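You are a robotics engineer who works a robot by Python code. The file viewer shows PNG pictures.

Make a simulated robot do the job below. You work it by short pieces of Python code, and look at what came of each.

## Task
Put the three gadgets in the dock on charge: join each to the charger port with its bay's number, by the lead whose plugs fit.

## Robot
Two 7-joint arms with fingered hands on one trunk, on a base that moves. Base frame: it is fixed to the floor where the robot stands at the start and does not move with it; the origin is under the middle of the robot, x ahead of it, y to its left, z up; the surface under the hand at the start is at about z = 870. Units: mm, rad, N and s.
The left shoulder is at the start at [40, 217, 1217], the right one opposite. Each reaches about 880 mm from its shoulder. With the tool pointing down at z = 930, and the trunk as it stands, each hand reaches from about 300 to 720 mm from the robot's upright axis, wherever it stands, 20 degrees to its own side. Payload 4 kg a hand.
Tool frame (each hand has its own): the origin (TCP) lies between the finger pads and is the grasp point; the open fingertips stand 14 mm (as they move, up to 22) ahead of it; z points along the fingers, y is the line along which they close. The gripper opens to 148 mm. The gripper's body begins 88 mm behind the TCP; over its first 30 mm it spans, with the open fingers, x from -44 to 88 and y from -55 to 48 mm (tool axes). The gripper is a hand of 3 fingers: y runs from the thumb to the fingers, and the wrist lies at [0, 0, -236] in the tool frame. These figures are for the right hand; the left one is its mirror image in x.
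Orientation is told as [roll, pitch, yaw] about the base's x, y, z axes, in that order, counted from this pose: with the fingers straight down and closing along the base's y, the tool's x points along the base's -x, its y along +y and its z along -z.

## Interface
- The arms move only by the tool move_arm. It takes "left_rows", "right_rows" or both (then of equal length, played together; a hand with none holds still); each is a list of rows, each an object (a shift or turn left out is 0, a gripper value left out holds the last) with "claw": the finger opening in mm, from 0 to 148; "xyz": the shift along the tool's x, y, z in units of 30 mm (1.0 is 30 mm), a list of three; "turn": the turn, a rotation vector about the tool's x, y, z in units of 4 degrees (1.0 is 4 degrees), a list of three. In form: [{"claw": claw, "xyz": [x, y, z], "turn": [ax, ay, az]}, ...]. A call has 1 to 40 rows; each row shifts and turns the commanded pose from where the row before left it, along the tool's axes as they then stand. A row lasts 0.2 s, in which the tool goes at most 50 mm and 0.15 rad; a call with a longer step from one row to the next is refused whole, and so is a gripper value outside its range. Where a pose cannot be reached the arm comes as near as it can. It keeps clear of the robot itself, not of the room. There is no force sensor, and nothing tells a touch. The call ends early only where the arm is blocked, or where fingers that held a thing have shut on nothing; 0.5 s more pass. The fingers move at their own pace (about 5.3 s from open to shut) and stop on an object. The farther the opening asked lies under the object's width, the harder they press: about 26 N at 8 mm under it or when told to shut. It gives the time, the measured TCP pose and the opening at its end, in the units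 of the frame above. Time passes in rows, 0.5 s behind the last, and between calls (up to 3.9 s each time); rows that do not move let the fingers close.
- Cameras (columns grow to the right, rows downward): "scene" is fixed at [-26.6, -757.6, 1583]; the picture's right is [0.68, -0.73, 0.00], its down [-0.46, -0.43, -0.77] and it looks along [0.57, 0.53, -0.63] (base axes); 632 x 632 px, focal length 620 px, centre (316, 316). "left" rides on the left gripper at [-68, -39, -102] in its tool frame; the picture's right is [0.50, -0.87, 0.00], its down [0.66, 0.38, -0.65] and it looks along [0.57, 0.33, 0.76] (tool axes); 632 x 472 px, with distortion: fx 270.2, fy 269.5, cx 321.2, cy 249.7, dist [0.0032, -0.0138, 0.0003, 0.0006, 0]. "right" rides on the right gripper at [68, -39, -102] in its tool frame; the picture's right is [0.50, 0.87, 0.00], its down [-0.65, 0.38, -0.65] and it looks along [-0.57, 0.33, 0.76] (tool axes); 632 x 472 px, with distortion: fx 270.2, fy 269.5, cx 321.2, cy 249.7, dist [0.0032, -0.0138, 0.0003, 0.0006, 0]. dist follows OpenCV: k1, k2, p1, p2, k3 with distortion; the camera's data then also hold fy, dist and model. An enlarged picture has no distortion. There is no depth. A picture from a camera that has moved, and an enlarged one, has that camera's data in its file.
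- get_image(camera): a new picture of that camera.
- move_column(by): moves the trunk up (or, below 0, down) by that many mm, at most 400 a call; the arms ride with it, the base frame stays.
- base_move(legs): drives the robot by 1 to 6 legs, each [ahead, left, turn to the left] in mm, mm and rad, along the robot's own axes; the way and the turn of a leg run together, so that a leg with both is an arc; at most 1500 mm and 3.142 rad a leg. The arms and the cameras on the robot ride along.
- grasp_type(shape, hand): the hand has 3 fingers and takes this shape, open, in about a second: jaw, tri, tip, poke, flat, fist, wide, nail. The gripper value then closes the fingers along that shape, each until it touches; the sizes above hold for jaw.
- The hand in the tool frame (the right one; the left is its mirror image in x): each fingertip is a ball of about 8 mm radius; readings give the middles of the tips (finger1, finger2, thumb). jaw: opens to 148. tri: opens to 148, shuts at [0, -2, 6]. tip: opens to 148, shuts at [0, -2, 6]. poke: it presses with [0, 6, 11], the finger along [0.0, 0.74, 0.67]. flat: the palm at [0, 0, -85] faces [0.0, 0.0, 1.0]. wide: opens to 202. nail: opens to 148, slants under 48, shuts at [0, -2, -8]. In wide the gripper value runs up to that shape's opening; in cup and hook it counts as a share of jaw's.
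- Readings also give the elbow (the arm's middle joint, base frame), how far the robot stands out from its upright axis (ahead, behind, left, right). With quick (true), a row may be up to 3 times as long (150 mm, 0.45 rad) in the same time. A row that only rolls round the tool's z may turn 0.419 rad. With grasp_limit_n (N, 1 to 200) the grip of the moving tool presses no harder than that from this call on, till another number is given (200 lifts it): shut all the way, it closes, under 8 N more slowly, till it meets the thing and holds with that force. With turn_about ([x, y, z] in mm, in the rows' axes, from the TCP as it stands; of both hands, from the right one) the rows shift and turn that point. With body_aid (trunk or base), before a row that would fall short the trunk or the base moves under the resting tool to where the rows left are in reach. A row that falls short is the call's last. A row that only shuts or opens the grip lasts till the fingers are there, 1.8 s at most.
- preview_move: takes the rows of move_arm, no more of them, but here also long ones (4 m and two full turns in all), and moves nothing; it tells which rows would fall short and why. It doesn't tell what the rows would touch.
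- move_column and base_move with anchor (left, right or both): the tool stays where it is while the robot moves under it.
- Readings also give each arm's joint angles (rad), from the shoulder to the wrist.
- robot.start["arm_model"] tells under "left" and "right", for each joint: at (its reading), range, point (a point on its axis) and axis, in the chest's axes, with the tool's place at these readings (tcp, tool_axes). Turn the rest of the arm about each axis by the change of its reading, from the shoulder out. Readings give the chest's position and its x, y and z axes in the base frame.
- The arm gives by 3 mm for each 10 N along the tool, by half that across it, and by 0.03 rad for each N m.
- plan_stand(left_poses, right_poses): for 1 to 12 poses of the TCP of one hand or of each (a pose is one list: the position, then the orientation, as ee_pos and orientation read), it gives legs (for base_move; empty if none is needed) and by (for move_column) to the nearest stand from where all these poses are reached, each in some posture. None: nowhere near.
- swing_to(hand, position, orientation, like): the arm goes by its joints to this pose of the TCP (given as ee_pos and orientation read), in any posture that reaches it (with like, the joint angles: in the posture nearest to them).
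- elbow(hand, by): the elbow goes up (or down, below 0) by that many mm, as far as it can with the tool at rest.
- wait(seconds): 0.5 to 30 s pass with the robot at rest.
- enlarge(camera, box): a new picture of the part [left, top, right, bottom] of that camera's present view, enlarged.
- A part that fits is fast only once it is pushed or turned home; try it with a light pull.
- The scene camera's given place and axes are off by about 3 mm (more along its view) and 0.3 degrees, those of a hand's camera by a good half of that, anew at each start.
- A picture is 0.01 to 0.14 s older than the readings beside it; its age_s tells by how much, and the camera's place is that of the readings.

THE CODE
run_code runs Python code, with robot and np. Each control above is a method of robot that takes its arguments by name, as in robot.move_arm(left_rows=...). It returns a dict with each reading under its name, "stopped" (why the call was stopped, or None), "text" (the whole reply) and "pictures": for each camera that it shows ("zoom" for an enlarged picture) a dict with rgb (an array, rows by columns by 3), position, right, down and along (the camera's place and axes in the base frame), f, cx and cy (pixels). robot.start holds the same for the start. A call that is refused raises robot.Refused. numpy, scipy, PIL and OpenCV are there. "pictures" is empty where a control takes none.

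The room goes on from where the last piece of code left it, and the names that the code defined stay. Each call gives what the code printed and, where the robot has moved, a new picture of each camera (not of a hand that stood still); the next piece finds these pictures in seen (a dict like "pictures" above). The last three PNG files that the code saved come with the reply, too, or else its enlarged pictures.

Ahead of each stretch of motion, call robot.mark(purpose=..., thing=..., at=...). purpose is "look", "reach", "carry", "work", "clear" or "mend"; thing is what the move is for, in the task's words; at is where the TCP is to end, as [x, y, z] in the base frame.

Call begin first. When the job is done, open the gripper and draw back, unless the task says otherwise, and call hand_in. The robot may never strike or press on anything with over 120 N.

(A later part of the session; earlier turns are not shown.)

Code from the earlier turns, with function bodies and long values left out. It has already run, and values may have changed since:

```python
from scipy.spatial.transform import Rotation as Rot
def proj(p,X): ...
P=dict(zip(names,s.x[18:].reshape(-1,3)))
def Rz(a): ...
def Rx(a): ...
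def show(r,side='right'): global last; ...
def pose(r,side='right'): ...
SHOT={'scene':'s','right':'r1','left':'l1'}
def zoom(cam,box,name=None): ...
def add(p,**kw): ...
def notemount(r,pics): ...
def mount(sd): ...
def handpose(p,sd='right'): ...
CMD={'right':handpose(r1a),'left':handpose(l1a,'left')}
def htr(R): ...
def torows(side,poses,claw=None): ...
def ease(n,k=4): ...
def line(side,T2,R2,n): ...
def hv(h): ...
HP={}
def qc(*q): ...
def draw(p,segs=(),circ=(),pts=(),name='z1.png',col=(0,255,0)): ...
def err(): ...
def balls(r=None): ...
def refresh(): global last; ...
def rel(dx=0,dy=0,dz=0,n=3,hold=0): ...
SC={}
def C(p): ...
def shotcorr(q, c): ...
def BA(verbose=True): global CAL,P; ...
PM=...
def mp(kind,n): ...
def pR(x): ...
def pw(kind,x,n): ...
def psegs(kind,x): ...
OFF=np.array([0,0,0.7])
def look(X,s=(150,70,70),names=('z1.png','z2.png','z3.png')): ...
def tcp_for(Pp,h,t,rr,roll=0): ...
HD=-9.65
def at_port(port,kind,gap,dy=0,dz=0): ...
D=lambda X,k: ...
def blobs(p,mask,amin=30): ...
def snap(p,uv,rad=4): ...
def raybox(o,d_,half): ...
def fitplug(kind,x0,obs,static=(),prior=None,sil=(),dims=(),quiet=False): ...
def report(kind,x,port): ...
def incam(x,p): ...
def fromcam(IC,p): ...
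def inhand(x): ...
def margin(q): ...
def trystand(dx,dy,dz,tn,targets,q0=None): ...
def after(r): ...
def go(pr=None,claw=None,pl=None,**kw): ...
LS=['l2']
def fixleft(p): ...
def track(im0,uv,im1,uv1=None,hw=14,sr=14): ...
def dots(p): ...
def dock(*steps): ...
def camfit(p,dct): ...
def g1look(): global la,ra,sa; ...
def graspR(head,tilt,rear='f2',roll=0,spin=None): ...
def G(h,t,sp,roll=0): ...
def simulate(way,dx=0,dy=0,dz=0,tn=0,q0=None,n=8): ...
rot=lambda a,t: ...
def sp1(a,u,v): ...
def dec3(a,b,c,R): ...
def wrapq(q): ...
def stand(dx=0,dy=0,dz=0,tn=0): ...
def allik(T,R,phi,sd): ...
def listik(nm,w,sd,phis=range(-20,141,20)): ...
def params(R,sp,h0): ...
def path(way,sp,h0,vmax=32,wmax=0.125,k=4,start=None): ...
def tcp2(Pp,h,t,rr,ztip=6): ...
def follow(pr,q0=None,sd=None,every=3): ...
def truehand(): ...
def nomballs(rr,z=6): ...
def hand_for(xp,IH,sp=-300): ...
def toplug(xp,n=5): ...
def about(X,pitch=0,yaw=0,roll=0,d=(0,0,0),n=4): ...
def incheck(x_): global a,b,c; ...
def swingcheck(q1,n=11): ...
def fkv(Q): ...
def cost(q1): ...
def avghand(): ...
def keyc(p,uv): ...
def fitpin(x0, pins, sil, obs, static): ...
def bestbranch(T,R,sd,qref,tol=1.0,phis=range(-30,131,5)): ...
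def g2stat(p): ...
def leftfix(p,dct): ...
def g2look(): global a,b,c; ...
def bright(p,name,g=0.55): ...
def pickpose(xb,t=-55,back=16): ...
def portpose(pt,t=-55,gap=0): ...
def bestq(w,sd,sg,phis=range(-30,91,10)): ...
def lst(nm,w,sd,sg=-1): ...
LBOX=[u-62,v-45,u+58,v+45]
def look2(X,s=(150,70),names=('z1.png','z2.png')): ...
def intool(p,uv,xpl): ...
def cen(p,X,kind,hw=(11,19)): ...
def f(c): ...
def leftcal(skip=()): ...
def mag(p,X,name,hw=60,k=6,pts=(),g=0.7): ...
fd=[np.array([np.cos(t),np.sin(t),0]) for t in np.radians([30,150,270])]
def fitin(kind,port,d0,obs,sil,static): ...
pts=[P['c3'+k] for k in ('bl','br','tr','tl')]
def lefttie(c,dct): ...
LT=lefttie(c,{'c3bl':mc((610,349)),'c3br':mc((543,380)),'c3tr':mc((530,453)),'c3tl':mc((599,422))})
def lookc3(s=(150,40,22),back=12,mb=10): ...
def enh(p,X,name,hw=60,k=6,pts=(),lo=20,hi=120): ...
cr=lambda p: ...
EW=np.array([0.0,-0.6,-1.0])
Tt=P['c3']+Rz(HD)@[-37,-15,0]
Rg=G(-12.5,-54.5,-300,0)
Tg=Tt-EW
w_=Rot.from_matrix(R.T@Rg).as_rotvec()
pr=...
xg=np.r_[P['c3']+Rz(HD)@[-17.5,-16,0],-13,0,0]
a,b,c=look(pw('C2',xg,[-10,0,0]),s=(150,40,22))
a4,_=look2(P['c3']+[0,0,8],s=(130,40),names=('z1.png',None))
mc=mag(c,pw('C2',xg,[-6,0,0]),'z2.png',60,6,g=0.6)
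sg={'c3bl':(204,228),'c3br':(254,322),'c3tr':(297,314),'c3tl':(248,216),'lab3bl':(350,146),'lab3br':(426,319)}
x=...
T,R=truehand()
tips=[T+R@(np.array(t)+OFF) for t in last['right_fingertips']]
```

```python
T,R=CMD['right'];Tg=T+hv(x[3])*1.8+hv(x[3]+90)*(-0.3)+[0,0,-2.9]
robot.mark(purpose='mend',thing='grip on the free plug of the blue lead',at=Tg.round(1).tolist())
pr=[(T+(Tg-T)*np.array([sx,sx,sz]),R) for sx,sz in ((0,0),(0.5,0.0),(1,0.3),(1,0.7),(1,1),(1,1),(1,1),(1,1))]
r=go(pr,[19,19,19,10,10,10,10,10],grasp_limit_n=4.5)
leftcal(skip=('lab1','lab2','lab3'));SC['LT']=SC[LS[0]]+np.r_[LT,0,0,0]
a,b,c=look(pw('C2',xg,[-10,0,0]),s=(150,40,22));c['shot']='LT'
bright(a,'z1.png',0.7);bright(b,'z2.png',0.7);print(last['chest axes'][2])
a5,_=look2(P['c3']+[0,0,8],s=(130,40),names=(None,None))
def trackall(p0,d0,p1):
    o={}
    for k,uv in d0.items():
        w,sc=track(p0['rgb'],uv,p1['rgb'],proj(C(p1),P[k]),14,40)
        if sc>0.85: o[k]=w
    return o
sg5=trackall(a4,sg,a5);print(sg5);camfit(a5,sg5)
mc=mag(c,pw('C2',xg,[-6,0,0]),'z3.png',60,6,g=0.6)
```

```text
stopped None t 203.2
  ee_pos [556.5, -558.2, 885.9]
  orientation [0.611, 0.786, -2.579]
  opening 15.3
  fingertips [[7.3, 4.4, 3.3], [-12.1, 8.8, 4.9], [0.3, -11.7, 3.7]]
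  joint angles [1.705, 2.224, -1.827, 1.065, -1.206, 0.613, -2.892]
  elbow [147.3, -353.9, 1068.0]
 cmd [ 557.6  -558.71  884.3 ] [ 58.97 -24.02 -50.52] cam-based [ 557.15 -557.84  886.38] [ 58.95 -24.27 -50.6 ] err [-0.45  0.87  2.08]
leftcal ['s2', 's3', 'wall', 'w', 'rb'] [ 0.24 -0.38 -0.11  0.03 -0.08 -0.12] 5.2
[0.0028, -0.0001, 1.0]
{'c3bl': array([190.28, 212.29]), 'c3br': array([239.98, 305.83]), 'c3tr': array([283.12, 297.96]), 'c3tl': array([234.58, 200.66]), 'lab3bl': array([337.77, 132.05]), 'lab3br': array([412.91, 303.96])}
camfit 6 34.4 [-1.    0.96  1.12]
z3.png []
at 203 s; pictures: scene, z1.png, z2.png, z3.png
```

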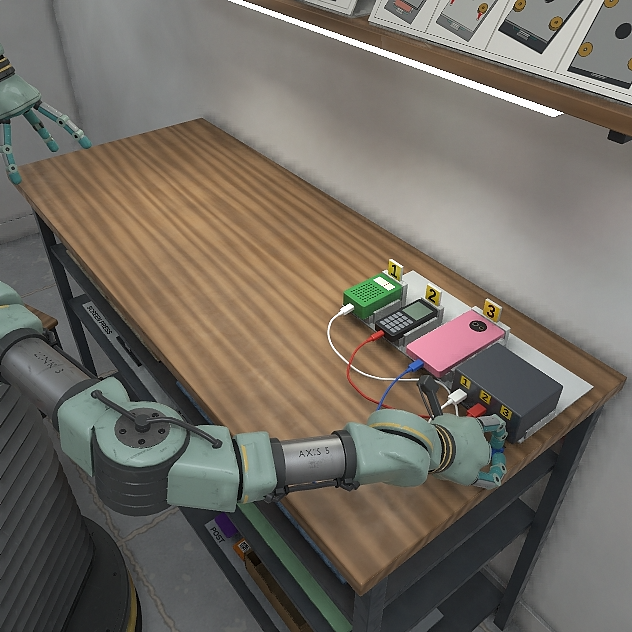

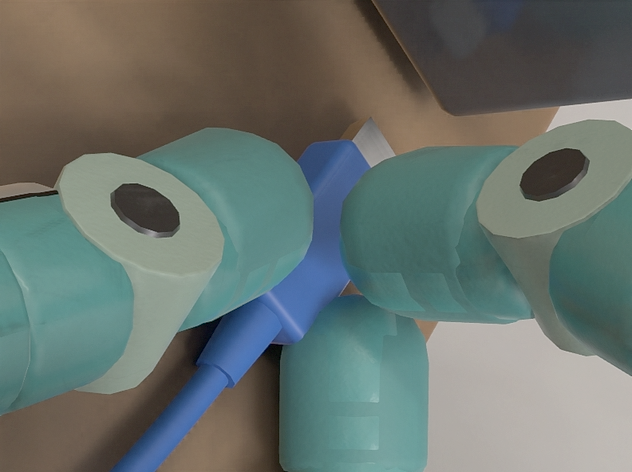

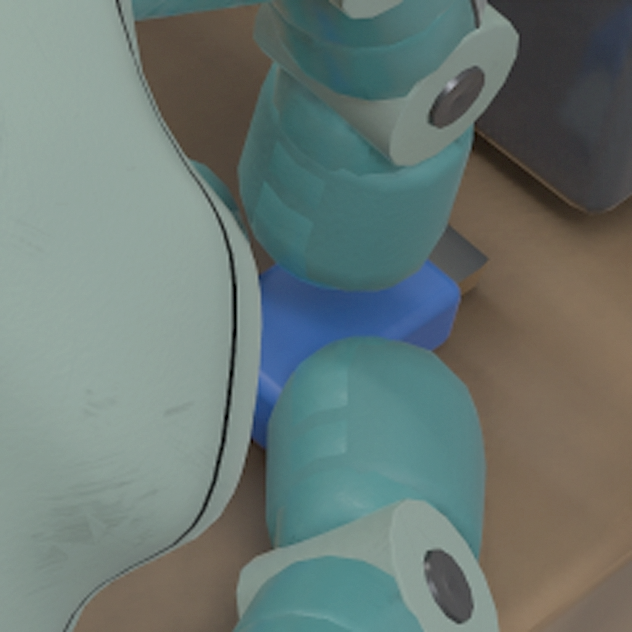

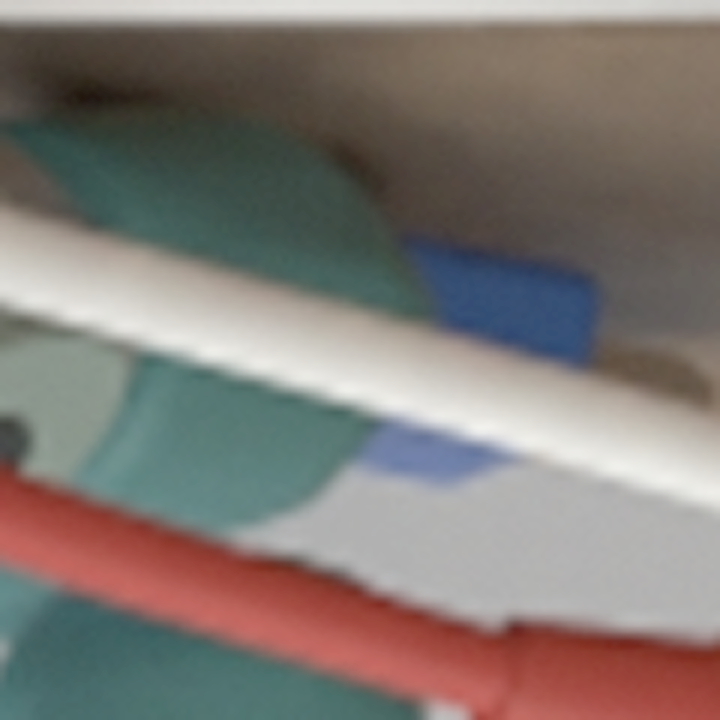

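```python
x=fitplug('C2',x,[(a,{'f2':(371,118),'rel':(215,375)}),(b,{'f1':(489,259),'b1':(458,283)})],static=[(a5,{k:v for k,v in sg5.items() if k.startswith('c3')})],
  sil=[(a,[(360,153),(366,162),(328,141),(336,296),(283,345)]),(b,[(268,269),(445,272),(457,315),(440,346)]),(c,[mc((460,246)),mc((530,261)),mc((597,318))])],prior=np.array([3,3,1,6,2,2.]))
T,R=truehand();print(pR(x).T@(x[:3]-T),T-CMD['right'][0])
EW=T-CMD['right'][0];IC=incam(x,a)
x_=x+[0,0,-1.4,0,0,0];x_[3]-=2;x_[:3]+=hv(HD+90)*-0.7;x_[4:]*=0.5;IH=inhand(x_)
EW=np.array([0,-0.6,-1.2]);wf=hand_for(at_port('c3','C2',3.2,0,0),IH);print(wf)
T,R=CMD['right'];pp=params(R,-300,-10)
assert abs(wf[3]+10)<4 and abs(wf[4]+55)<3 and abs(wf[6])<4
pr=path([np.r_[T+[1,3,15],pp],wf],-300,-10,vmax=12);print(len(pr))
robot.mark(purpose='carry',thing='free plug of the blue lead to charger port 3',at=wf[:3].round(1).tolist())
r=go(pr,10,grasp_limit_n=4)
a,b,c,mc=lookc3()
xp=fromcam(IC,a);report('C2',xp,'c3')
for n in ['b1','b2','f1','f2','rel']: print(n,[proj(C(p_),pw('C2',xp,n)).round() for p_ in (a,b,c)])
```

```text
plug [ 576.75 -563.31  874.65  -12.08   -1.52    4.79] sd [0.08 0.07 0.1  0.4  0.56 0.97] cost 39.2 {}
 res [ 1.  -0.7 -2.1 -0.5  0.1 -0.4 -4.5  4.  -1.5  0.   0.6 -1.9  0.1  0.2 -0.3  0.5  1.6 -2.4 -1.  -0.7] shot [ 1.7 -1.5 -0.8 -2.   1.1  1.2]
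[ 18.83  -1.53 -11.69] [ 0.55 -0.06  1.62]
[ 566.87 -543.58  916.35   -8.07  -53.67 -300.     -2.37]
7
stopped None t 205.1
  ee_pos [567.3, -544.2, 916.6]
  orientation [0.635, 0.74, -2.487]
  opening 14.2
  fingertips [[9.7, 6.2, 4.0], [-12.7, 8.2, 4.4], [-0.5, -14.5, 5.9]]
  joint angles [1.62, 2.217, -1.73, 1.107, -1.251, 0.682, -2.909]
  elbow [145.6, -353.2, 1094.9]
 cmd [ 566.87 -543.58  916.35] [ 63.37 -21.51 -50.49] cam-based [ 567.17 -543.33  915.75] [ 63.2  -21.41 -50.4 ] err [ 0.31  0.24 -0.59]
leftcal ['s2', 's3', 'wall', 'w', 'rb'] [-0.35  0.65  0.71  0.17  0.36  0.08] 1.2
[0.0035, -0.001, 1.0] {'c3bl': array([331., 145.]), 'c3tl': array([358., 143.]), 'lab3bl': array([427., 115.]), 'lab3tl': array([545., 105.])}
z3.png [array([546., 337.]), array([478., 366.]), array([465., 436.]), array([532., 408.])]
tip-port (ahead,left,up) [-3.11  1.77  1.97] yaw 1.82 pitch(down+) -0.48 roll 2.37
b1 [array([351., 241.]), array([354., 303.]), array([317., 247.])]
b2 [array([322., 191.]), array([281., 246.]), array([329., 243.])]
f1 [array([370., 202.]), array([392., 269.]), array([343., 249.])]
f2 [array([347., 159.]), array([329., 220.]), array([353., 245.])]
rel [array([183., 415.]), array([ 84., 463.]), array([198., 218.])]
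at 205 s; pictures: scene, right, z1.png, z2.png, z3.png
```

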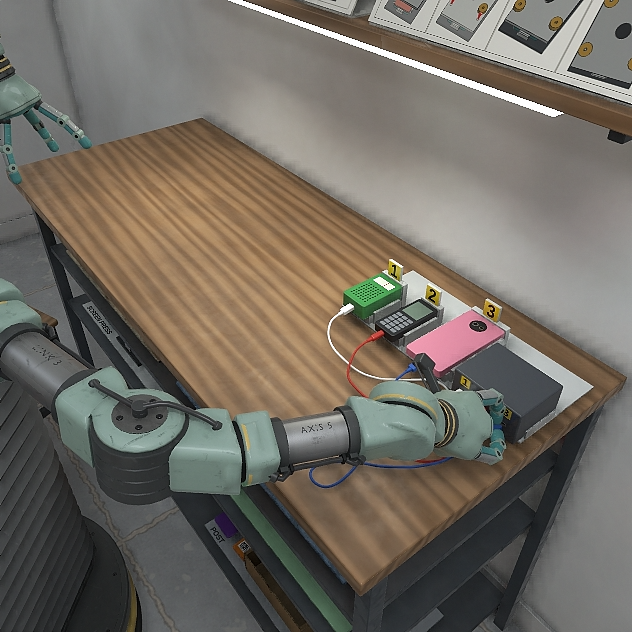

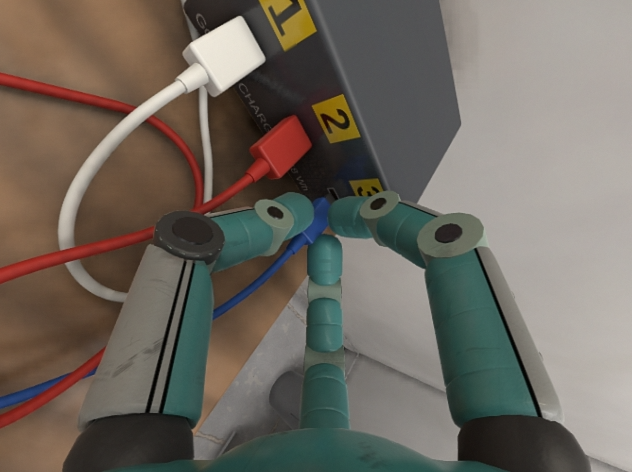

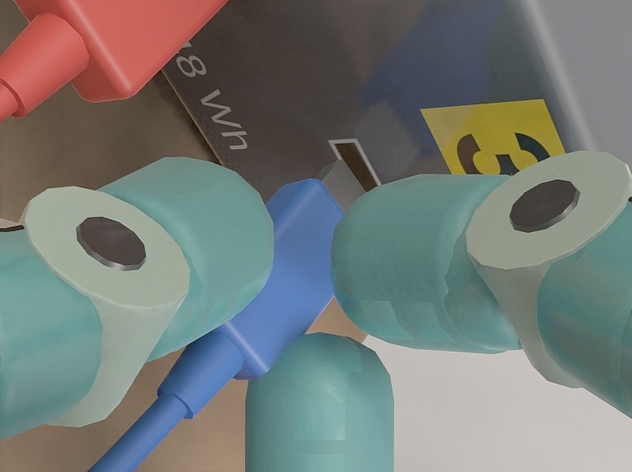

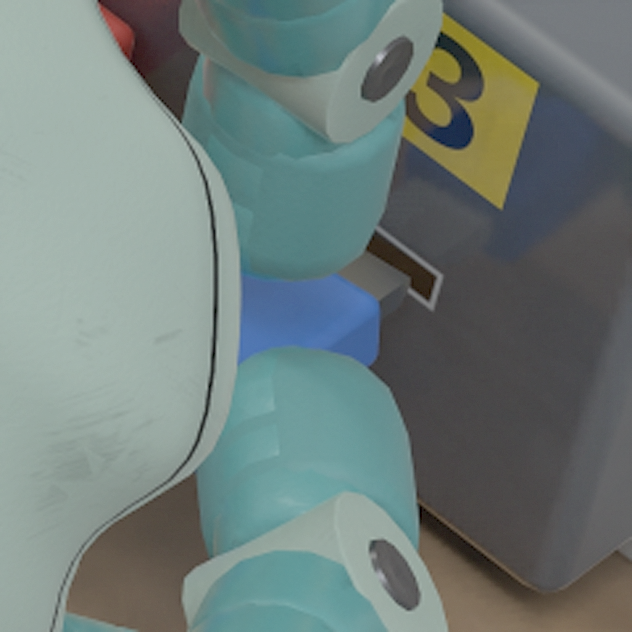

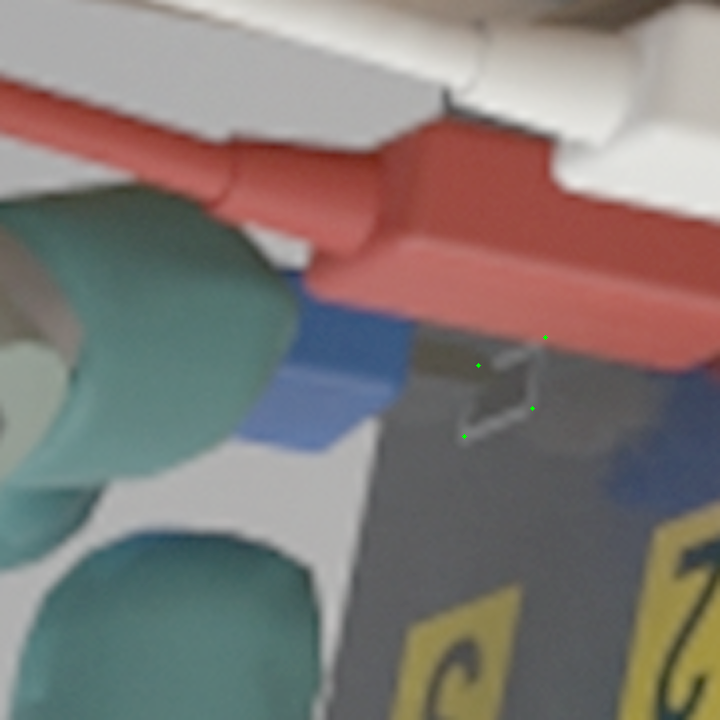

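```python
X=P['c3']-hv(HD)*3
ma=enh(a,X,'z1.png',60,6,pts,20,110);mb=enh(b,X,'z2.png',70,5,pts,20,110);mc=enh(c,X-hv(HD)*3,'z3.png',45,8,pts,20,90)
```

```text
z1.png [array([245.,  82.]), array([455., 459.]), array([617., 458.]), array([409.,  73.])]
z2.png [array([209., 185.]), array([666., 535.]), array([716., 364.]), array([256.,  14.])]
z3.png [array([619., 298.]), array([484., 355.]), array([457., 497.]), array([592., 440.])]
at 205 s; pictures: z1.png, z2.png, z3.png
```

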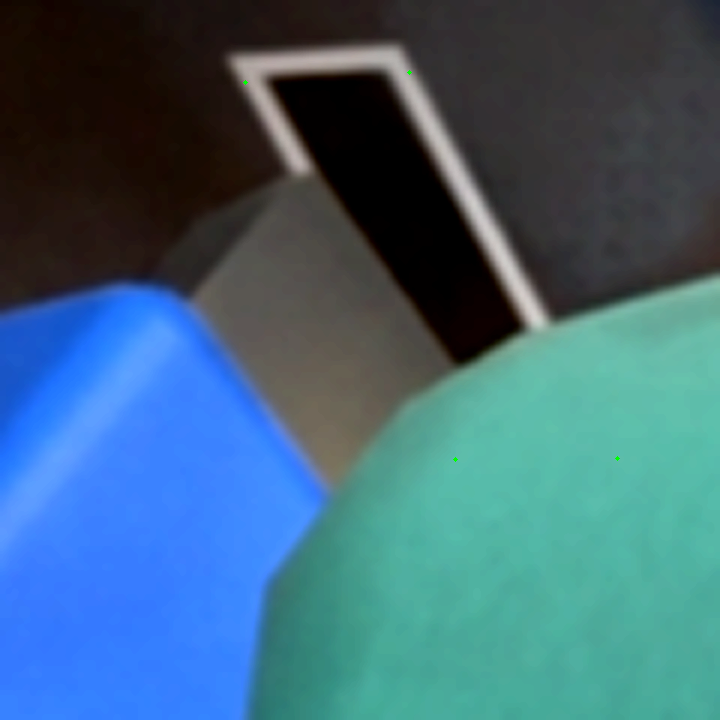

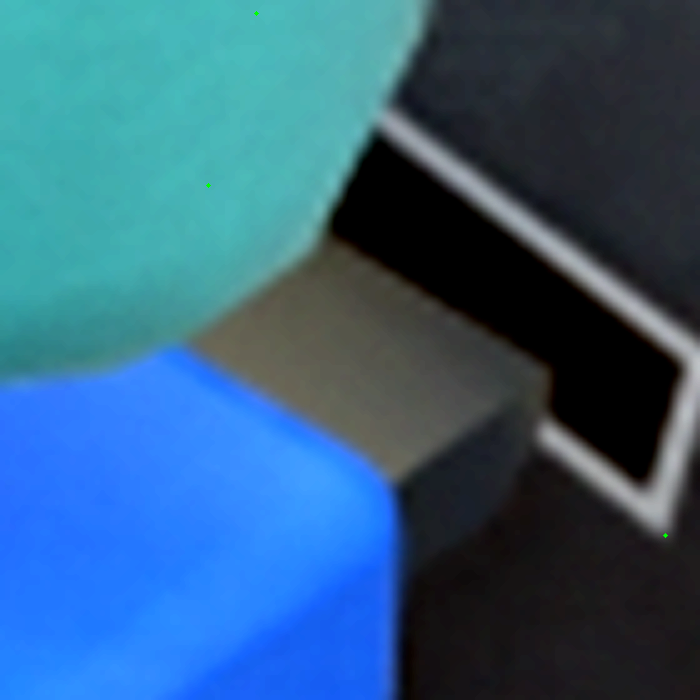

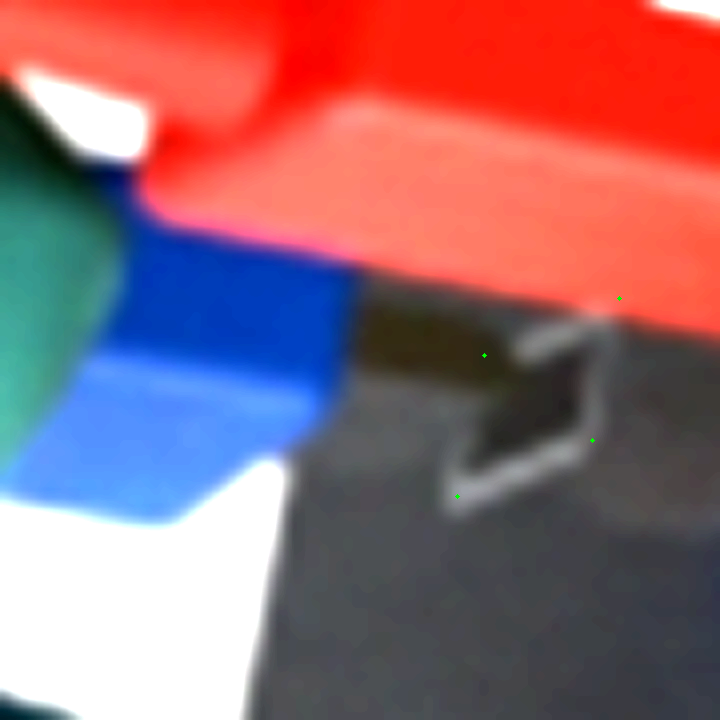

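```python
sg={'c3bl':ma((223,53)),'c3tl':ma((400,44)),'lab3bl':(420,109),'lab3tl':(543,99)}
camfit(a,sg);xp=fromcam(IC,a);report('C2',xp,'c3')
LT=LT+lefttie(c,{'c3bl':mc((618,303)),'c3tr':mc((443,517)),'c3tl':mc((588,454))})
xp[5]=-4
x=fitplug('C2',xp,[(a,{'f2':ma((317,172)),'rel':(176,403)}),(b,{'f1':mb((551,368))}),(c,{'b2':mc((350,364))})],static=[(a,sg)],
  sil=[(a,[ma((235,362)),ma((295,448)),ma((60,300)),(245,380),(320,318),(328,306)]),(b,[mb((240,380)),mb((330,433)),mb((401,600)),(372,365)]),(c,[mc((70,508)),mc((225,487)),mc((352,320))])],prior=np.array([2,2,2,4,4,8.]))
report('C2',x,'c3')
T,R=truehand();tips=[T+R@(np.array(t)+OFF) for t in last['right_fingertips']]
print([pR(x).T@(t-x[:3]) for t in tips],pR(x).T@(x[:3]-T))
print(truehand()[0]-CMD['right'][0],last['chest axes'][2],[proj(C(a),P[k])-v for k,v in sg.items()])
```

```text
camfit 4 13.7 [ 0.02 -0.91 -0.04]
tip-port (ahead,left,up) [-2.95  0.86  1.92] yaw 1.79 pitch(down+) -0.46 roll 2.37
lefttie [ 0.18 -0.31 -0.52] 18.4
plug [ 586.63 -548.43  902.7    -9.13   -1.32   -7.53] sd [0.07 0.07 0.09 0.58 0.75 1.26] cost 19.2 {}
 res [-1.  -1.3  0.1  1.  -0.6  0.4 -1.8  0.9 -0.3  0.4  0.9  0.6 -0.3  1.   0.5  0.8 -0.4 -0.9 -1.  -1.9 -0.4] shot [-0.  -1.4 -0.1  0.3 -0.2 -0.4]
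tip-port (ahead,left,up) [-2.04  0.3   0.58] yaw 0.52 pitch(down+) -1.32 roll -7.53
[array([-8.83, -1.54, 19.63]), array([-19.55, -13.28,   3.71]), array([-19.27,  12.53,   4.49])] [ 19.59   0.65 -13.46]
[ 0.3  -0.59 -0.68] [0.0035, -0.001, 1.0] [array([0.63, 0.38]), array([-1.51,  0.1 ]), array([3.72, 0.94]), array([-0.83, -0.25])]
at 205 s; pictures: none, as the robot has not moved
```

```python
IC=incam(x,a)
pr=about(pw('C2',x,'tip'),pitch=1.0,yaw=-0.5,roll=6.0,d=(1.1,-0.25,-0.55),n=3)
r=go(pr,10,grasp_limit_n=4)
a,b,c,mc=lookc3()
X=P['c3']-hv(HD)*3
ma=enh(a,X,'z1.png',60,6,pts,20,110);mb=enh(b,P['c3']-hv(HD)*1,'z2.png',70,5,pts,20,110);mc=enh(c,X-hv(HD)*3,'z3.png',45,8,pts,20,90)
```

```text
stopped None t 206.1
  ee_pos [567.6, -545.1, 917.8]
  orientation [0.514, 0.803, -2.579]
  opening 14.2
  fingertips [[9.7, 6.2, 4.0], [-12.7, 8.2, 4.4], [-0.5, -14.5, 5.9]]
  joint angles [1.649, 2.183, -1.71, 0.997, -1.194, 0.815, -2.988]
  elbow [159.1, -351.6, 1088.4]
 cmd [ 567.94 -545.15  916.28] [ 61.57 -26.92 -47.46] cam-based [ 568.24 -545.29  917.18] [ 61.62 -26.91 -47.3 ] err [ 0.29 -0.15  0.91]
leftcal ['s2', 's3', 'wall', 'w', 'rb'] [ 0.08  0.12 -0.05  0.09 -0.29 -0.09] 1.1
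[0.0036, -0.0011, 1.0] {'c3bl': array([331., 146.]), 'c3tl': array([356., 142.]), 'lab3bl': array([415., 107.]), 'lab3tl': array([523.,  84.])}
z3.png [array([545., 335.]), array([478., 363.]), array([464., 434.]), array([532., 406.])]
z1.png [array([234.,  90.]), array([484., 461.]), array([633., 446.]), array([383.,  65.])]
z2.png [array([134., 240.]), array([591., 590.]), array([641., 419.]), array([181.,  69.])]
z3.png [array([626., 293.]), array([491., 351.]), array([464., 492.]), array([599., 436.])]
at 206 s; pictures: scene, right, z1.png, z2.png, z3.png
```

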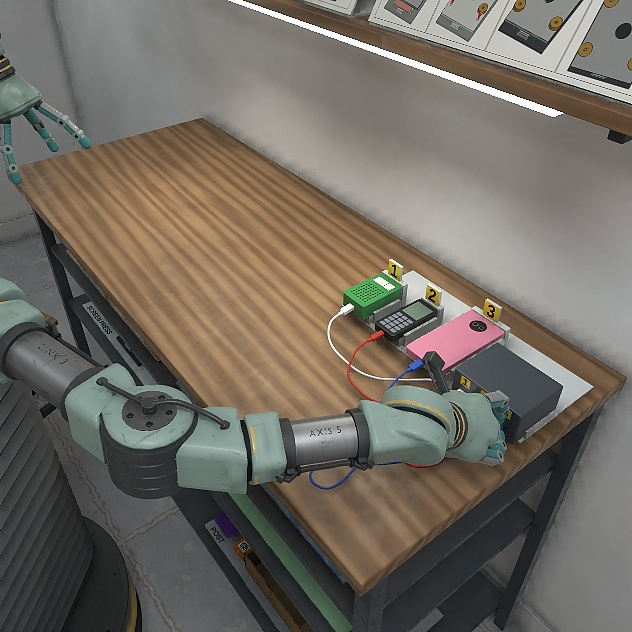

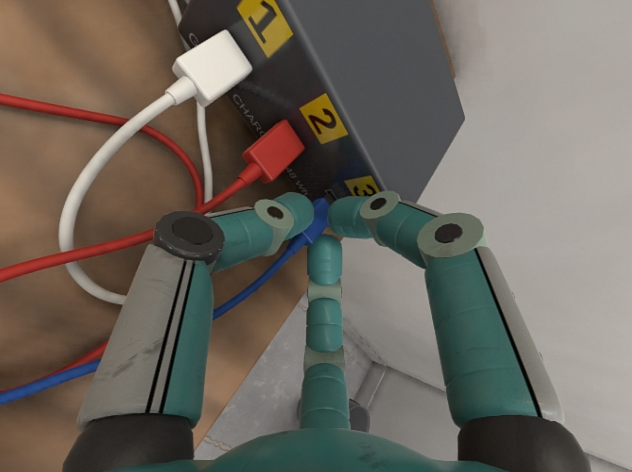

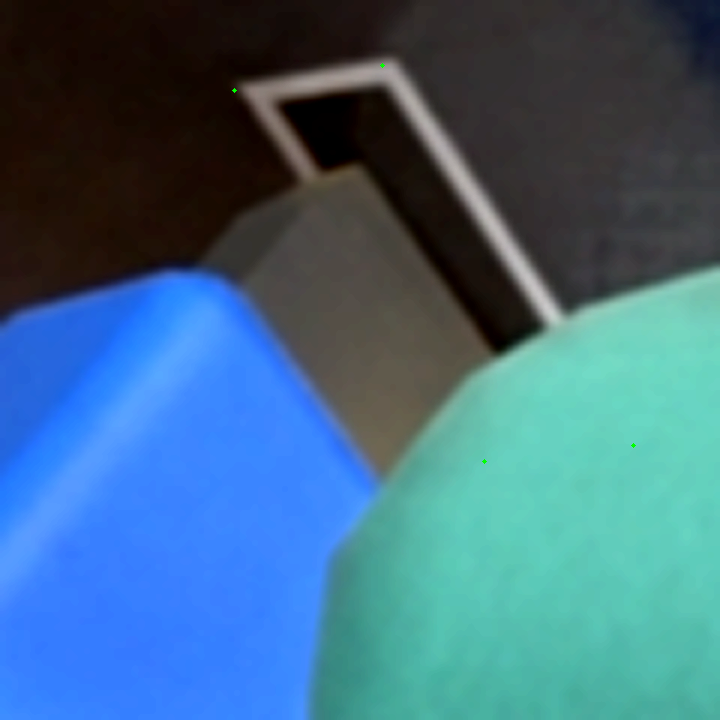

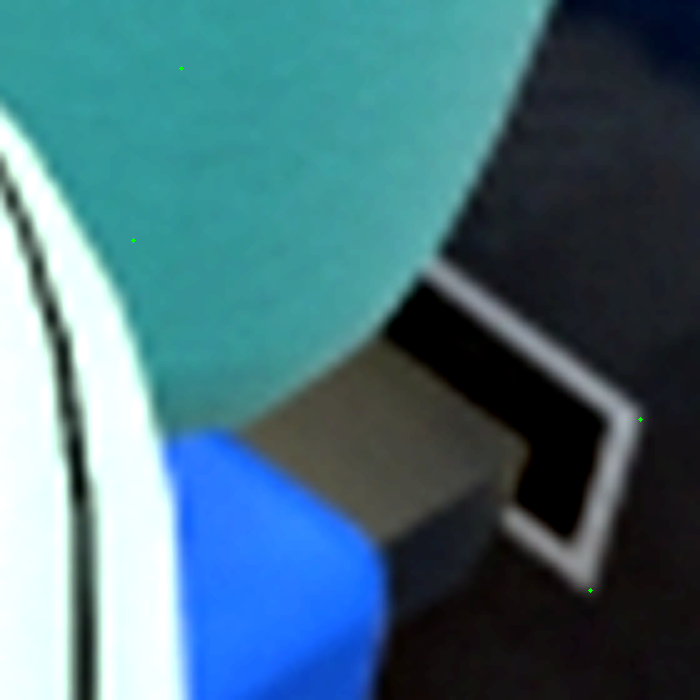

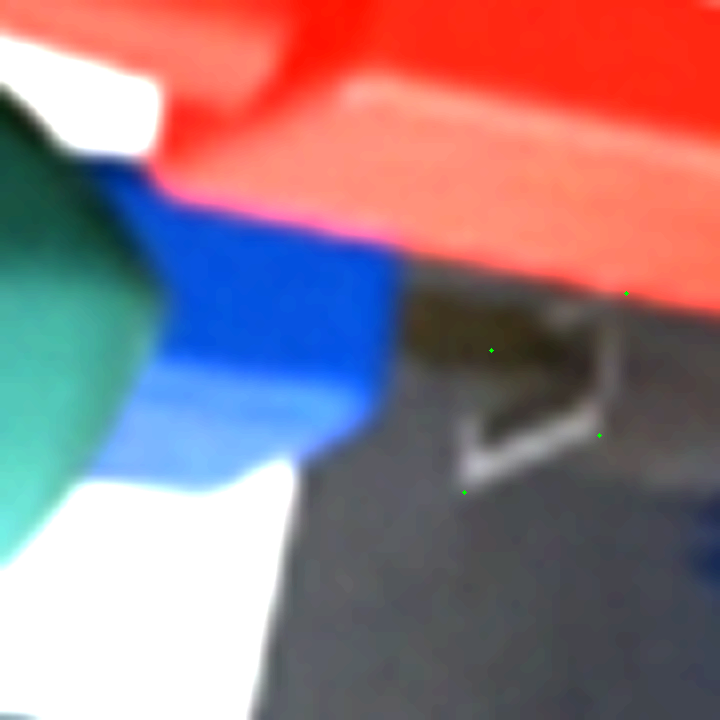

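```python
pr=dock([1.0,0.15,-0.25],[2.3,0.15,-0.35],[3.6,0.1,-0.35],[4.6,0.0,-0.35],[5.0,0.0,-0.35])
robot.mark(purpose='work',thing='plug of the blue lead into charger port 3',at=pr[-1][0].round(1).tolist())
r=go(pr,10,grasp_limit_n=5)
a,b,c,mc=lookc3()
```

```text
stopped None t 207.8
  ee_pos [572.2, -546.2, 915.7]
  orientation [0.514, 0.803, -2.579]
  opening 13.1
  fingertips [[9.7, 6.2, 4.0], [-11.0, 5.1, 4.4], [0.2, -12.1, 4.9]]
  joint angles [1.658, 2.168, -1.717, 0.972, -1.192, 0.819, -2.997]
  elbow [166.7, -351.0, 1083.7]
 cmd [ 572.87 -545.98  915.93] [ 61.57 -26.92 -47.46] cam-based [ 573.67 -545.11  915.29] [ 61.5  -26.93 -47.15] err [ 0.8   0.88 -0.63]
leftcal ['s2', 's3', 'wall', 'w', 'rb'] [-0.21  0.29  0.09 -0.02 -0.09  0.02] 0.9
[0.0036, -0.001, 1.0] {'c3bl': array([332., 141.]), 'c3tl': array([357., 137.]), 'lab3bl': array([416., 104.]), 'lab3tl': array([527.,  84.])}
z3.png [array([546., 337.]), array([479., 366.]), array([466., 436.]), array([533., 408.])]
at 208 s; pictures: scene, right, z1.png, z2.png, z3.png
```

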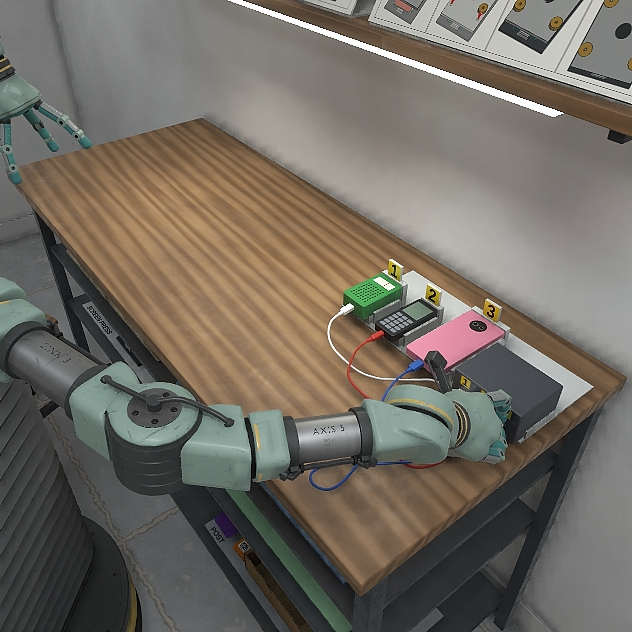

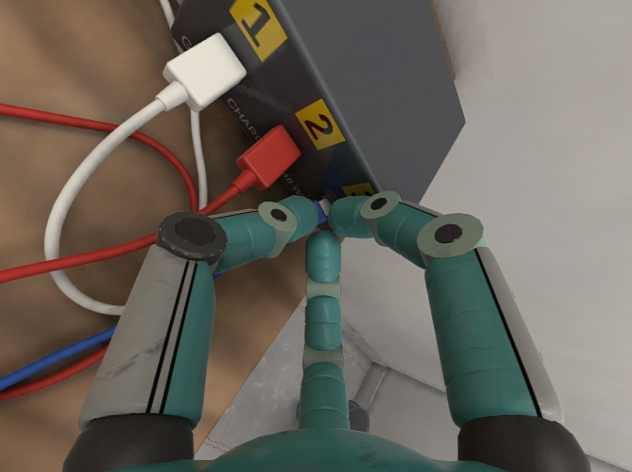

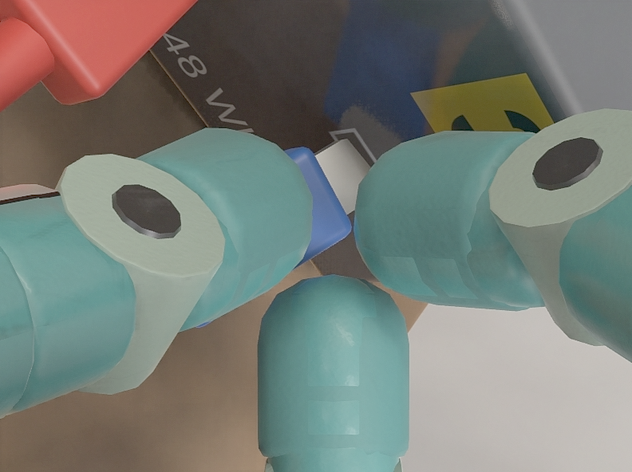

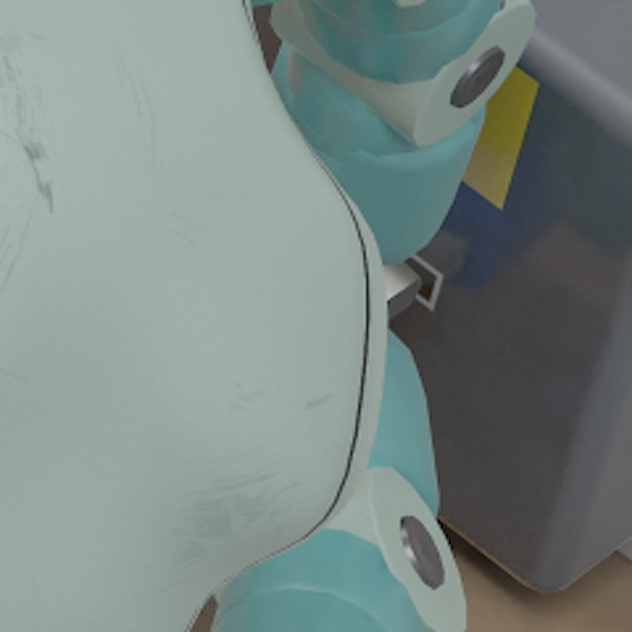

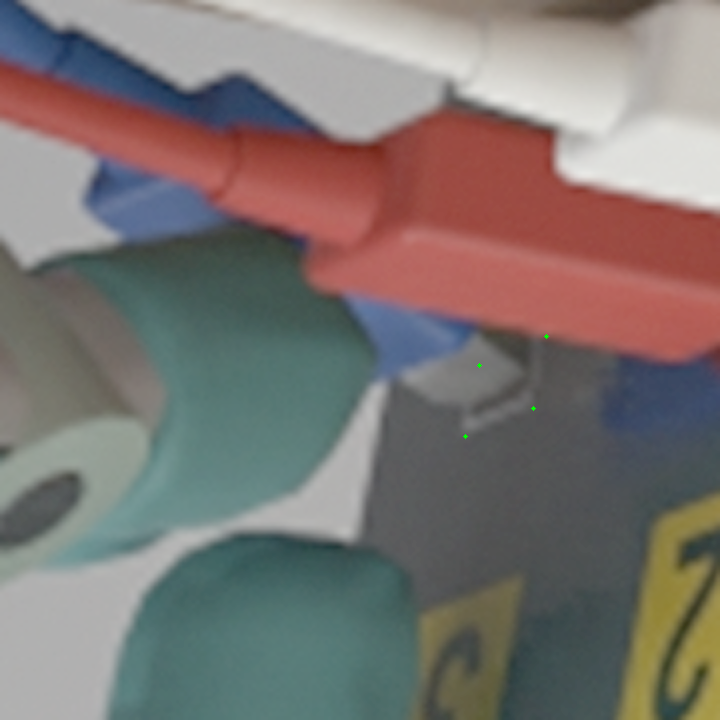

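```python
sg={'c3bl':(329,132),'c3tl':(354,128),'lab3bl':(411,94),'lab3tl':(525,73)}
camfit(a,sg)
lefttie(c,{'c3tr':mc((464,435)),'c3tl':mc((534,404))})
x0=np.r_[P['c3']-hv(HD)*5-[0,0,2],HD-10,-20,0]
x=fitplug('C2',x0,[(c,{'rel':mc((52,66))}),(a,{'f2':(347,139)}),(b,{'f1':(423,279)})],static=[(a,sg)],
  sil=[(a,[(325,178),(340,205),(330,248),(312,258),(298,148),(203,326)]),(c,[mc((270,95)),mc((300,117)),mc((215,86)),mc((105,227)),mc((440,352)),mc((400,370))])],prior=np.array([3,3,3,8,8,8.]))
report('C2',x,'c3')
T,R=truehand();tips=[T+R@(np.array(t)+OFF) for t in last['right_fingertips']]
print([pR(x).T@(t-x[:3]) for t in tips],[D(t,'c3') for t in tips],T-CMD['right'][0],params(R,-300,-10))
for p_,n in ((a,'z1.png'),(c,'z2.png')): draw(dict(p_,rgb=(255*(p_['rgb']/255.)**0.6).astype(np.uint8)),psegs('C2',x),[(t,8) for t in tips],name=n)
lz=fixleft(zoom('left',[LBOX[0]-10,LBOX[1]+20,LBOX[0]+60,LBOX[1]+72],'z3.png'))
```

```text
camfit 4 5.8 [-0.38 -1.19 -0.25]
lefttie [ 0.07 -0.1   0.14] 2.4
plug [ 589.68 -548.48  899.53  -20.71  -18.66  -10.88] sd [0.11 0.12 0.15 0.38 0.48 1.3 ] cost 24.8 {}
 res [-0.4  0.2  3.9 -1.4 -0.4  1.7  1.3 -0.1  2.1  0.3  1.2 -1.1 -0.8 -1.3  1.6 -1.4  0.3 -0.9] shot [-1.2 -1.4  0.3 -0.  -0.3 -0. ]
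tip-port (ahead,left,up) [ 0.53 -0.47 -0.69] yaw -11.06 pitch(down+) -18.66 roll -10.88
[array([ 1.53, -6.52, 22.07]), array([-11.85, -14.6 ,   8.45]), array([-14.32,   4.69,  15.06])] [array([-11.6 ,  -0.37,  19.46]), array([-22.34,  -8.98,   3.95]), array([-21.66,  11.45,   5.86])] [ 0.06  0.01 -0.45] [  -8.57  -52.61 -300.      3.76]
at 208 s; pictures: z1.png, z2.png, z3.png
```

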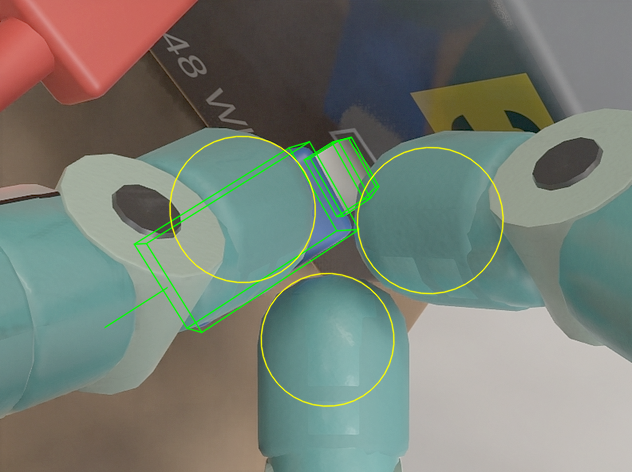

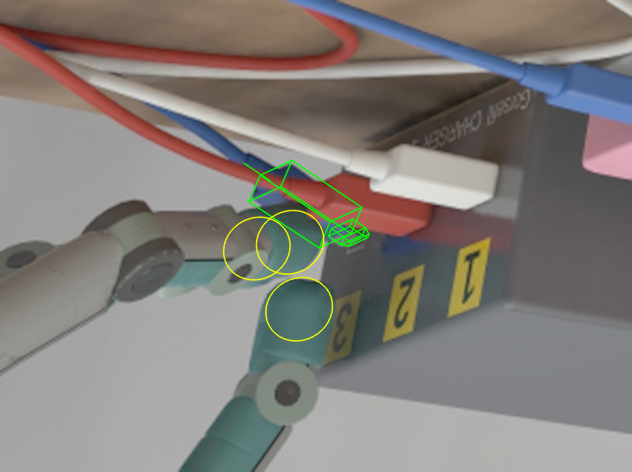

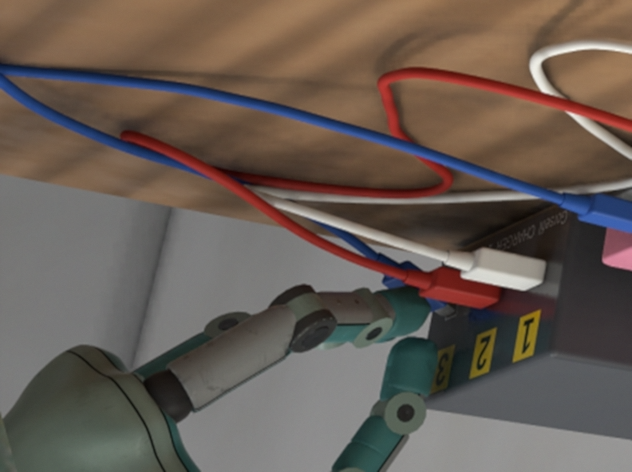

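```python
xh=x.copy();xh[5]=-6
pf=dict(HP['pic'],cam='right',shot=SHOT['right']);T,R=truehand()
J={}
for rr,u1,u2 in ((14.3,(274,213),(190,233)),(20,(262,208),(174,228))):
    J[rr]=(intool(pf,u1,9)*[0,1,1],intool(pf,u2,11)*[0,1,1]);print(rr,J[rr])
def thumbpts(rr):
    s_=(rr-14.3)/5.7;j1=J[14.3][0]+(J[20][0]-J[14.3][0])*s_;j2=J[14.3][1]+(J[20][1]-J[14.3][1])*s_;b0=np.array([0,-rr,5.3+s_])+OFF
    o=[(b0+(j1-b0)*t,8.8) for t in np.linspace(0,1,6)]+[(j1+(j2-j1)*t,9.3) for t in np.linspace(0,1,6)]
    for j,rad,hl in ((j1,7.6,9),(j2,11,11)):
        o+=[(j+[sx*hl,rad*np.cos(t),rad*np.sin(t)],0.3) for sx in (-1,1) for t in np.linspace(0,2*np.pi,12,endpoint=False)]
    return o
redhard=[(np.array([f_,38+l_,-0.5]),4.7) for f_ in (-5,-10,-15,-21.4) for l_ in (-3.4,3.4)]+[(np.array([f_,38,-1.]),3.5) for f_ in (-27,-30,-33)]
redsoft=[(np.array([np.interp(f_,[-95,-76,-42,-35],[-95,-76,-42,-35]),np.interp(f_,[-95,-76,-42,-35],[55,45,38,38]),np.interp(f_,[-95,-76,-42,-35],[-18,-11,-2.5,-1.3])]),2.0) for f_ in range(-95,-35,4)]
def clear(Tt,Rg,rr):
    th=[(D(Tt+Rg@p_,'c3'),r_) for p_,r_ in thumbpts(rr)]
    dd=lambda L:min(np.linalg.norm(p_-q_)-r_-s_ for p_,r_ in th for q_,s_ in L)
    f1=D(Tt+Rg@(fd[0]*rr+[0,0,6.3]+OFF),'c3')
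    return round(dd(redhard),1),round(dd(redsoft),1),round(-f1[0]-8.4,1)
print('now',clear(T,R,12.5))
Pp=pw('C2',xh,[-18,0,0.3]);print(D(Pp,'c3'))
for h_ in (-8,-12,-16):
  for t_ in (-58,-62,-66):
    for rl in (-6,0,6):
        Rg=G(h_,t_,-300,rl);Tt=Pp-Rg@(-fd[0]*14.7/2+[0,0,5.0]+OFF)
        print(h_,t_,rl,clear(Tt,Rg,19),clear(Tt,Rg,14.7))
```

```text
14.3 (array([  0.  , -26.71, -15.73]), array([  0.  , -47.33, -43.59]))
20 (array([  0.  , -31.37, -15.99]), array([  0.  , -51.19, -44.  ]))
now (np.float64(9.2), np.float64(11.9), np.float64(0.8))
[-22.23   4.01  -8.21]
-8 -58 -6 (np.float64(0.9), np.float64(-6.7), np.float64(-1.2)) (np.float64(1.0), np.float64(-4.6), np.float64(1.1))
-8 -58 0 (np.float64(0.2), np.float64(-4.4), np.float64(-1.2)) (np.float64(0.5), np.float64(-1.9), np.float64(1.0))
-8 -58 6 (np.float64(0.8), np.float64(-2.0), np.float64(-1.3)) (np.float64(2.4), np.float64(0.4), np.float64(1.0))
-8 -62 -6 (np.float64(1.8), np.float64(-8.5), np.float64(0.4)) (np.float64(1.9), np.float64(-6.1), np.float64(2.4))
-8 -62 0 (np.float64(0.5), np.float64(-5.6), np.float64(0.3)) (np.float64(0.9), np.float64(-3.2), np.float64(2.3))
-8 -62 6 (np.float64(1.0), np.float64(-3.1), np.float64(0.2)) (np.float64(2.1), np.float64(-0.9), np.float64(2.3))
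-8 -66 -6 (np.float64(2.7), np.float64(-9.8), np.float64(2.0)) (np.float64(2.9), np.float64(-8.0), np.float64(3.7))
-8 -66 0 (np.float64(1.0), np.float64(-7.5), np.float64(1.9)) (np.float64(1.4), np.float64(-5.0), np.float64(3.7))
-8 -66 6 (np.float64(1.1), np.float64(-4.7), np.float64(1.9)) (np.float64(2.0), np.float64(-2.2), np.float64(3.6))
-12 -58 -6 (np.float64(-0.1), np.float64(-9.4), np.float64(-1.3)) (np.float64(-0.4), np.float64(-6.5), np.float64(1.0))
-12 -58 0 (np.float64(-1.7), np.float64(-6.4), np.float64(-1.2)) (np.float64(-1.4), np.float64(-4.2), np.float64(1.0))
-12 -58 6 (np.float64(-1.0), np.float64(-4.2), np.float64(-1.1)) (np.float64(1.2), np.float64(-1.5), np.float64(1.1))
-12 -62 -6 (np.float64(0.7), np.float64(-9.4), np.float64(0.2)) (np.float64(0.5), np.float64(-8.6), np.float64(2.3))
-12 -62 0 (np.float64(-1.1), np.float64(-8.2), np.float64(0.3)) (np.float64(-1.2), np.float64(-5.3), np.float64(2.3))
-12 -62 6 (np.float64(-1.1), np.float64(-5.4), np.float64(0.4)) (np.float64(0.6), np.float64(-2.9), np.float64(2.4))
-12 -66 -6 (np.float64(1.6), np.float64(-9.2), np.float64(1.8)) (np.float64(1.5), np.float64(-9.8), np.float64(3.6))
-12 -66 0 (np.float64(-0.7), np.float64(-9.3), np.float64(1.9)) (np.float64(-0.7), np.float64(-7.6), np.float64(3.7))
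-12 -66 6 (np.float64(-1.3), np.float64(-7.0), np.float64(2.0)) (np.float64(0.1), np.float64(-4.3), np.float64(3.8))
-16 -58 -6 (np.float64(-1.6), np.float64(-9.1), np.float64(-1.4)) (np.float64(-1.1), np.float64(-9.0), np.float64(0.9))
-16 -58 0 (np.float64(-2.6), np.float64(-8.6), np.float64(-1.1)) (np.float64(-1.9), np.float64(-5.8), np.float64(1.1))
-16 -58 6 (np.float64(-2.9), np.float64(-5.8), np.float64(-0.9)) (np.float64(-0.6), np.float64(-3.5), np.float64(1.3))
-16 -62 -6 (np.float64(-0.5), np.float64(-8.8), np.float64(0.1)) (np.float64(-0.2), np.float64(-9.5), np.float64(2.2))
-16 -62 0 (np.float64(-1.9), np.float64(-9.1), np.float64(0.4)) (np.float64(-1.9), np.float64(-7.8), np.float64(2.4))
-16 -62 6 (np.float64(-2.6), np.float64(-7.5), np.float64(0.7)) (np.float64(-0.5), np.float64(-4.7), np.float64(2.6))
-16 -66 -6 (np.float64(0.5), np.float64(-7.3), np.float64(1.7)) (np.float64(0.7), np.float64(-9.7), np.float64(3.5))
-16 -66 0 (np.float64(-1.2), np.float64(-9.4), np.float64(2.0)) (np.float64(-1.7), np.float64(-8.9), np.float64(3.7))
-16 -66 6 (np.float64(-2.6), np.float64(-8.7), np.float64(2.3)) (np.float64(-0.9), np.float64(-6.7), np.float64(4.0))
at 208 s; pictures: none, as the robot has not moved
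```

```python
xh=x.copy();xh[5]=-11
T,R=CMD['right'];EW=np.array([0.0,-0.2,0.2])
Pp=pw('C2',xh,[-17.3,-0.1,0.0])
Rg=G(-9.5,-63,-300,-6);Tt=Pp-Rg@(-fd[0]*14.7/2+[0,0,5.0]+OFF);TtF=Tt.copy()
Tt=Tt+Rz(HD)@[-1.0,0,1.6];Tg=Tt-EW;print(clear(Tt,Rg,19.5),D(Tg,'c3')-D(T,'c3'))
w_=Rot.from_matrix(R.T@Rg).as_rotvec();dd=Rz(HD).T@(Tg-T)
steps=[(0.25,0.15,-0.05,0.1,15),(0.6,0.45,-0.06,0.3,19),(0.9,0.8,0.0,0.55,23),(1,1,0.15,0.8,23),(1,1,0.45,0.95,23),(1,1,0.75,1,23),(1,1,0.93,1,23),(1,1,1,1,23)]
pr=[(T+Rz(HD)@(dd*np.array(s_[:3])),R@Rot.from_rotvec(w_*s_[3]).as_matrix()) for s_ in steps]
def plugdist(X,xx):
    m=PM['C2'];q_=np.abs(pR(xx).T@(X-pw('C2',xx,[-m['L']/2,0,0])))-(np.array([m['L'],m['W'],m['H']])/2-m['r']);return np.linalg.norm(np.maximum(q_,0))-m['r']
for (T_,R_),s_ in zip(pr,steps):
    rr=8+s_[4]/2;print(clear(T_+EW,R_,rr),[round(plugdist(T_+EW+R_@(d*rr+[0,0,6.2]+OFF),xh)-8,1) for d in fd])
print(robot.preview_move(right_rows=torows('right',pr))['text'])
```

```text
(np.float64(0.6), np.float64(-8.9), np.float64(0.8)) [ -1.9    4.55 -11.43]
(np.float64(6.7), np.float64(10.0), np.float64(-0.4)) [np.float64(13.6), np.float64(3.9), np.float64(3.2)]
(np.float64(3.9), np.float64(6.8), np.float64(-0.5)) [np.float64(16.1), np.float64(4.6), np.float64(4.0)]
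(np.float64(0.9), np.float64(2.7), np.float64(-0.5)) [np.float64(18.2), np.float64(5.0), np.float64(4.6)]
(np.float64(-0.1), np.float64(-0.6), np.float64(0.3)) [np.float64(17.4), np.float64(4.2), np.float64(3.6)]
(np.float64(-0.3), np.float64(-3.7), np.float64(0.6)) [np.float64(14.5), np.float64(3.6), np.float64(1.8)]
(np.float64(-0.4), np.float64(-6.6), np.float64(0.8)) [np.float64(11.3), np.float64(3.0), np.float64(1.3)]
(np.float64(0.2), np.float64(-8.1), np.float64(0.8)) [np.float64(9.3), np.float64(2.7), np.float64(1.5)]
(np.float64(0.6), np.float64(-8.9), np.float64(0.8)) [np.float64(8.5), np.float64(2.5), np.float64(1.7)]
every row is in reach
right fingertips at the last pose, as now bent (base frame): [[580.0, -542.0, 913.0], [571.0, -551.0, 898.0], [575.0, -532.0, 896.0]]
at 208 s; pictures: scene
```

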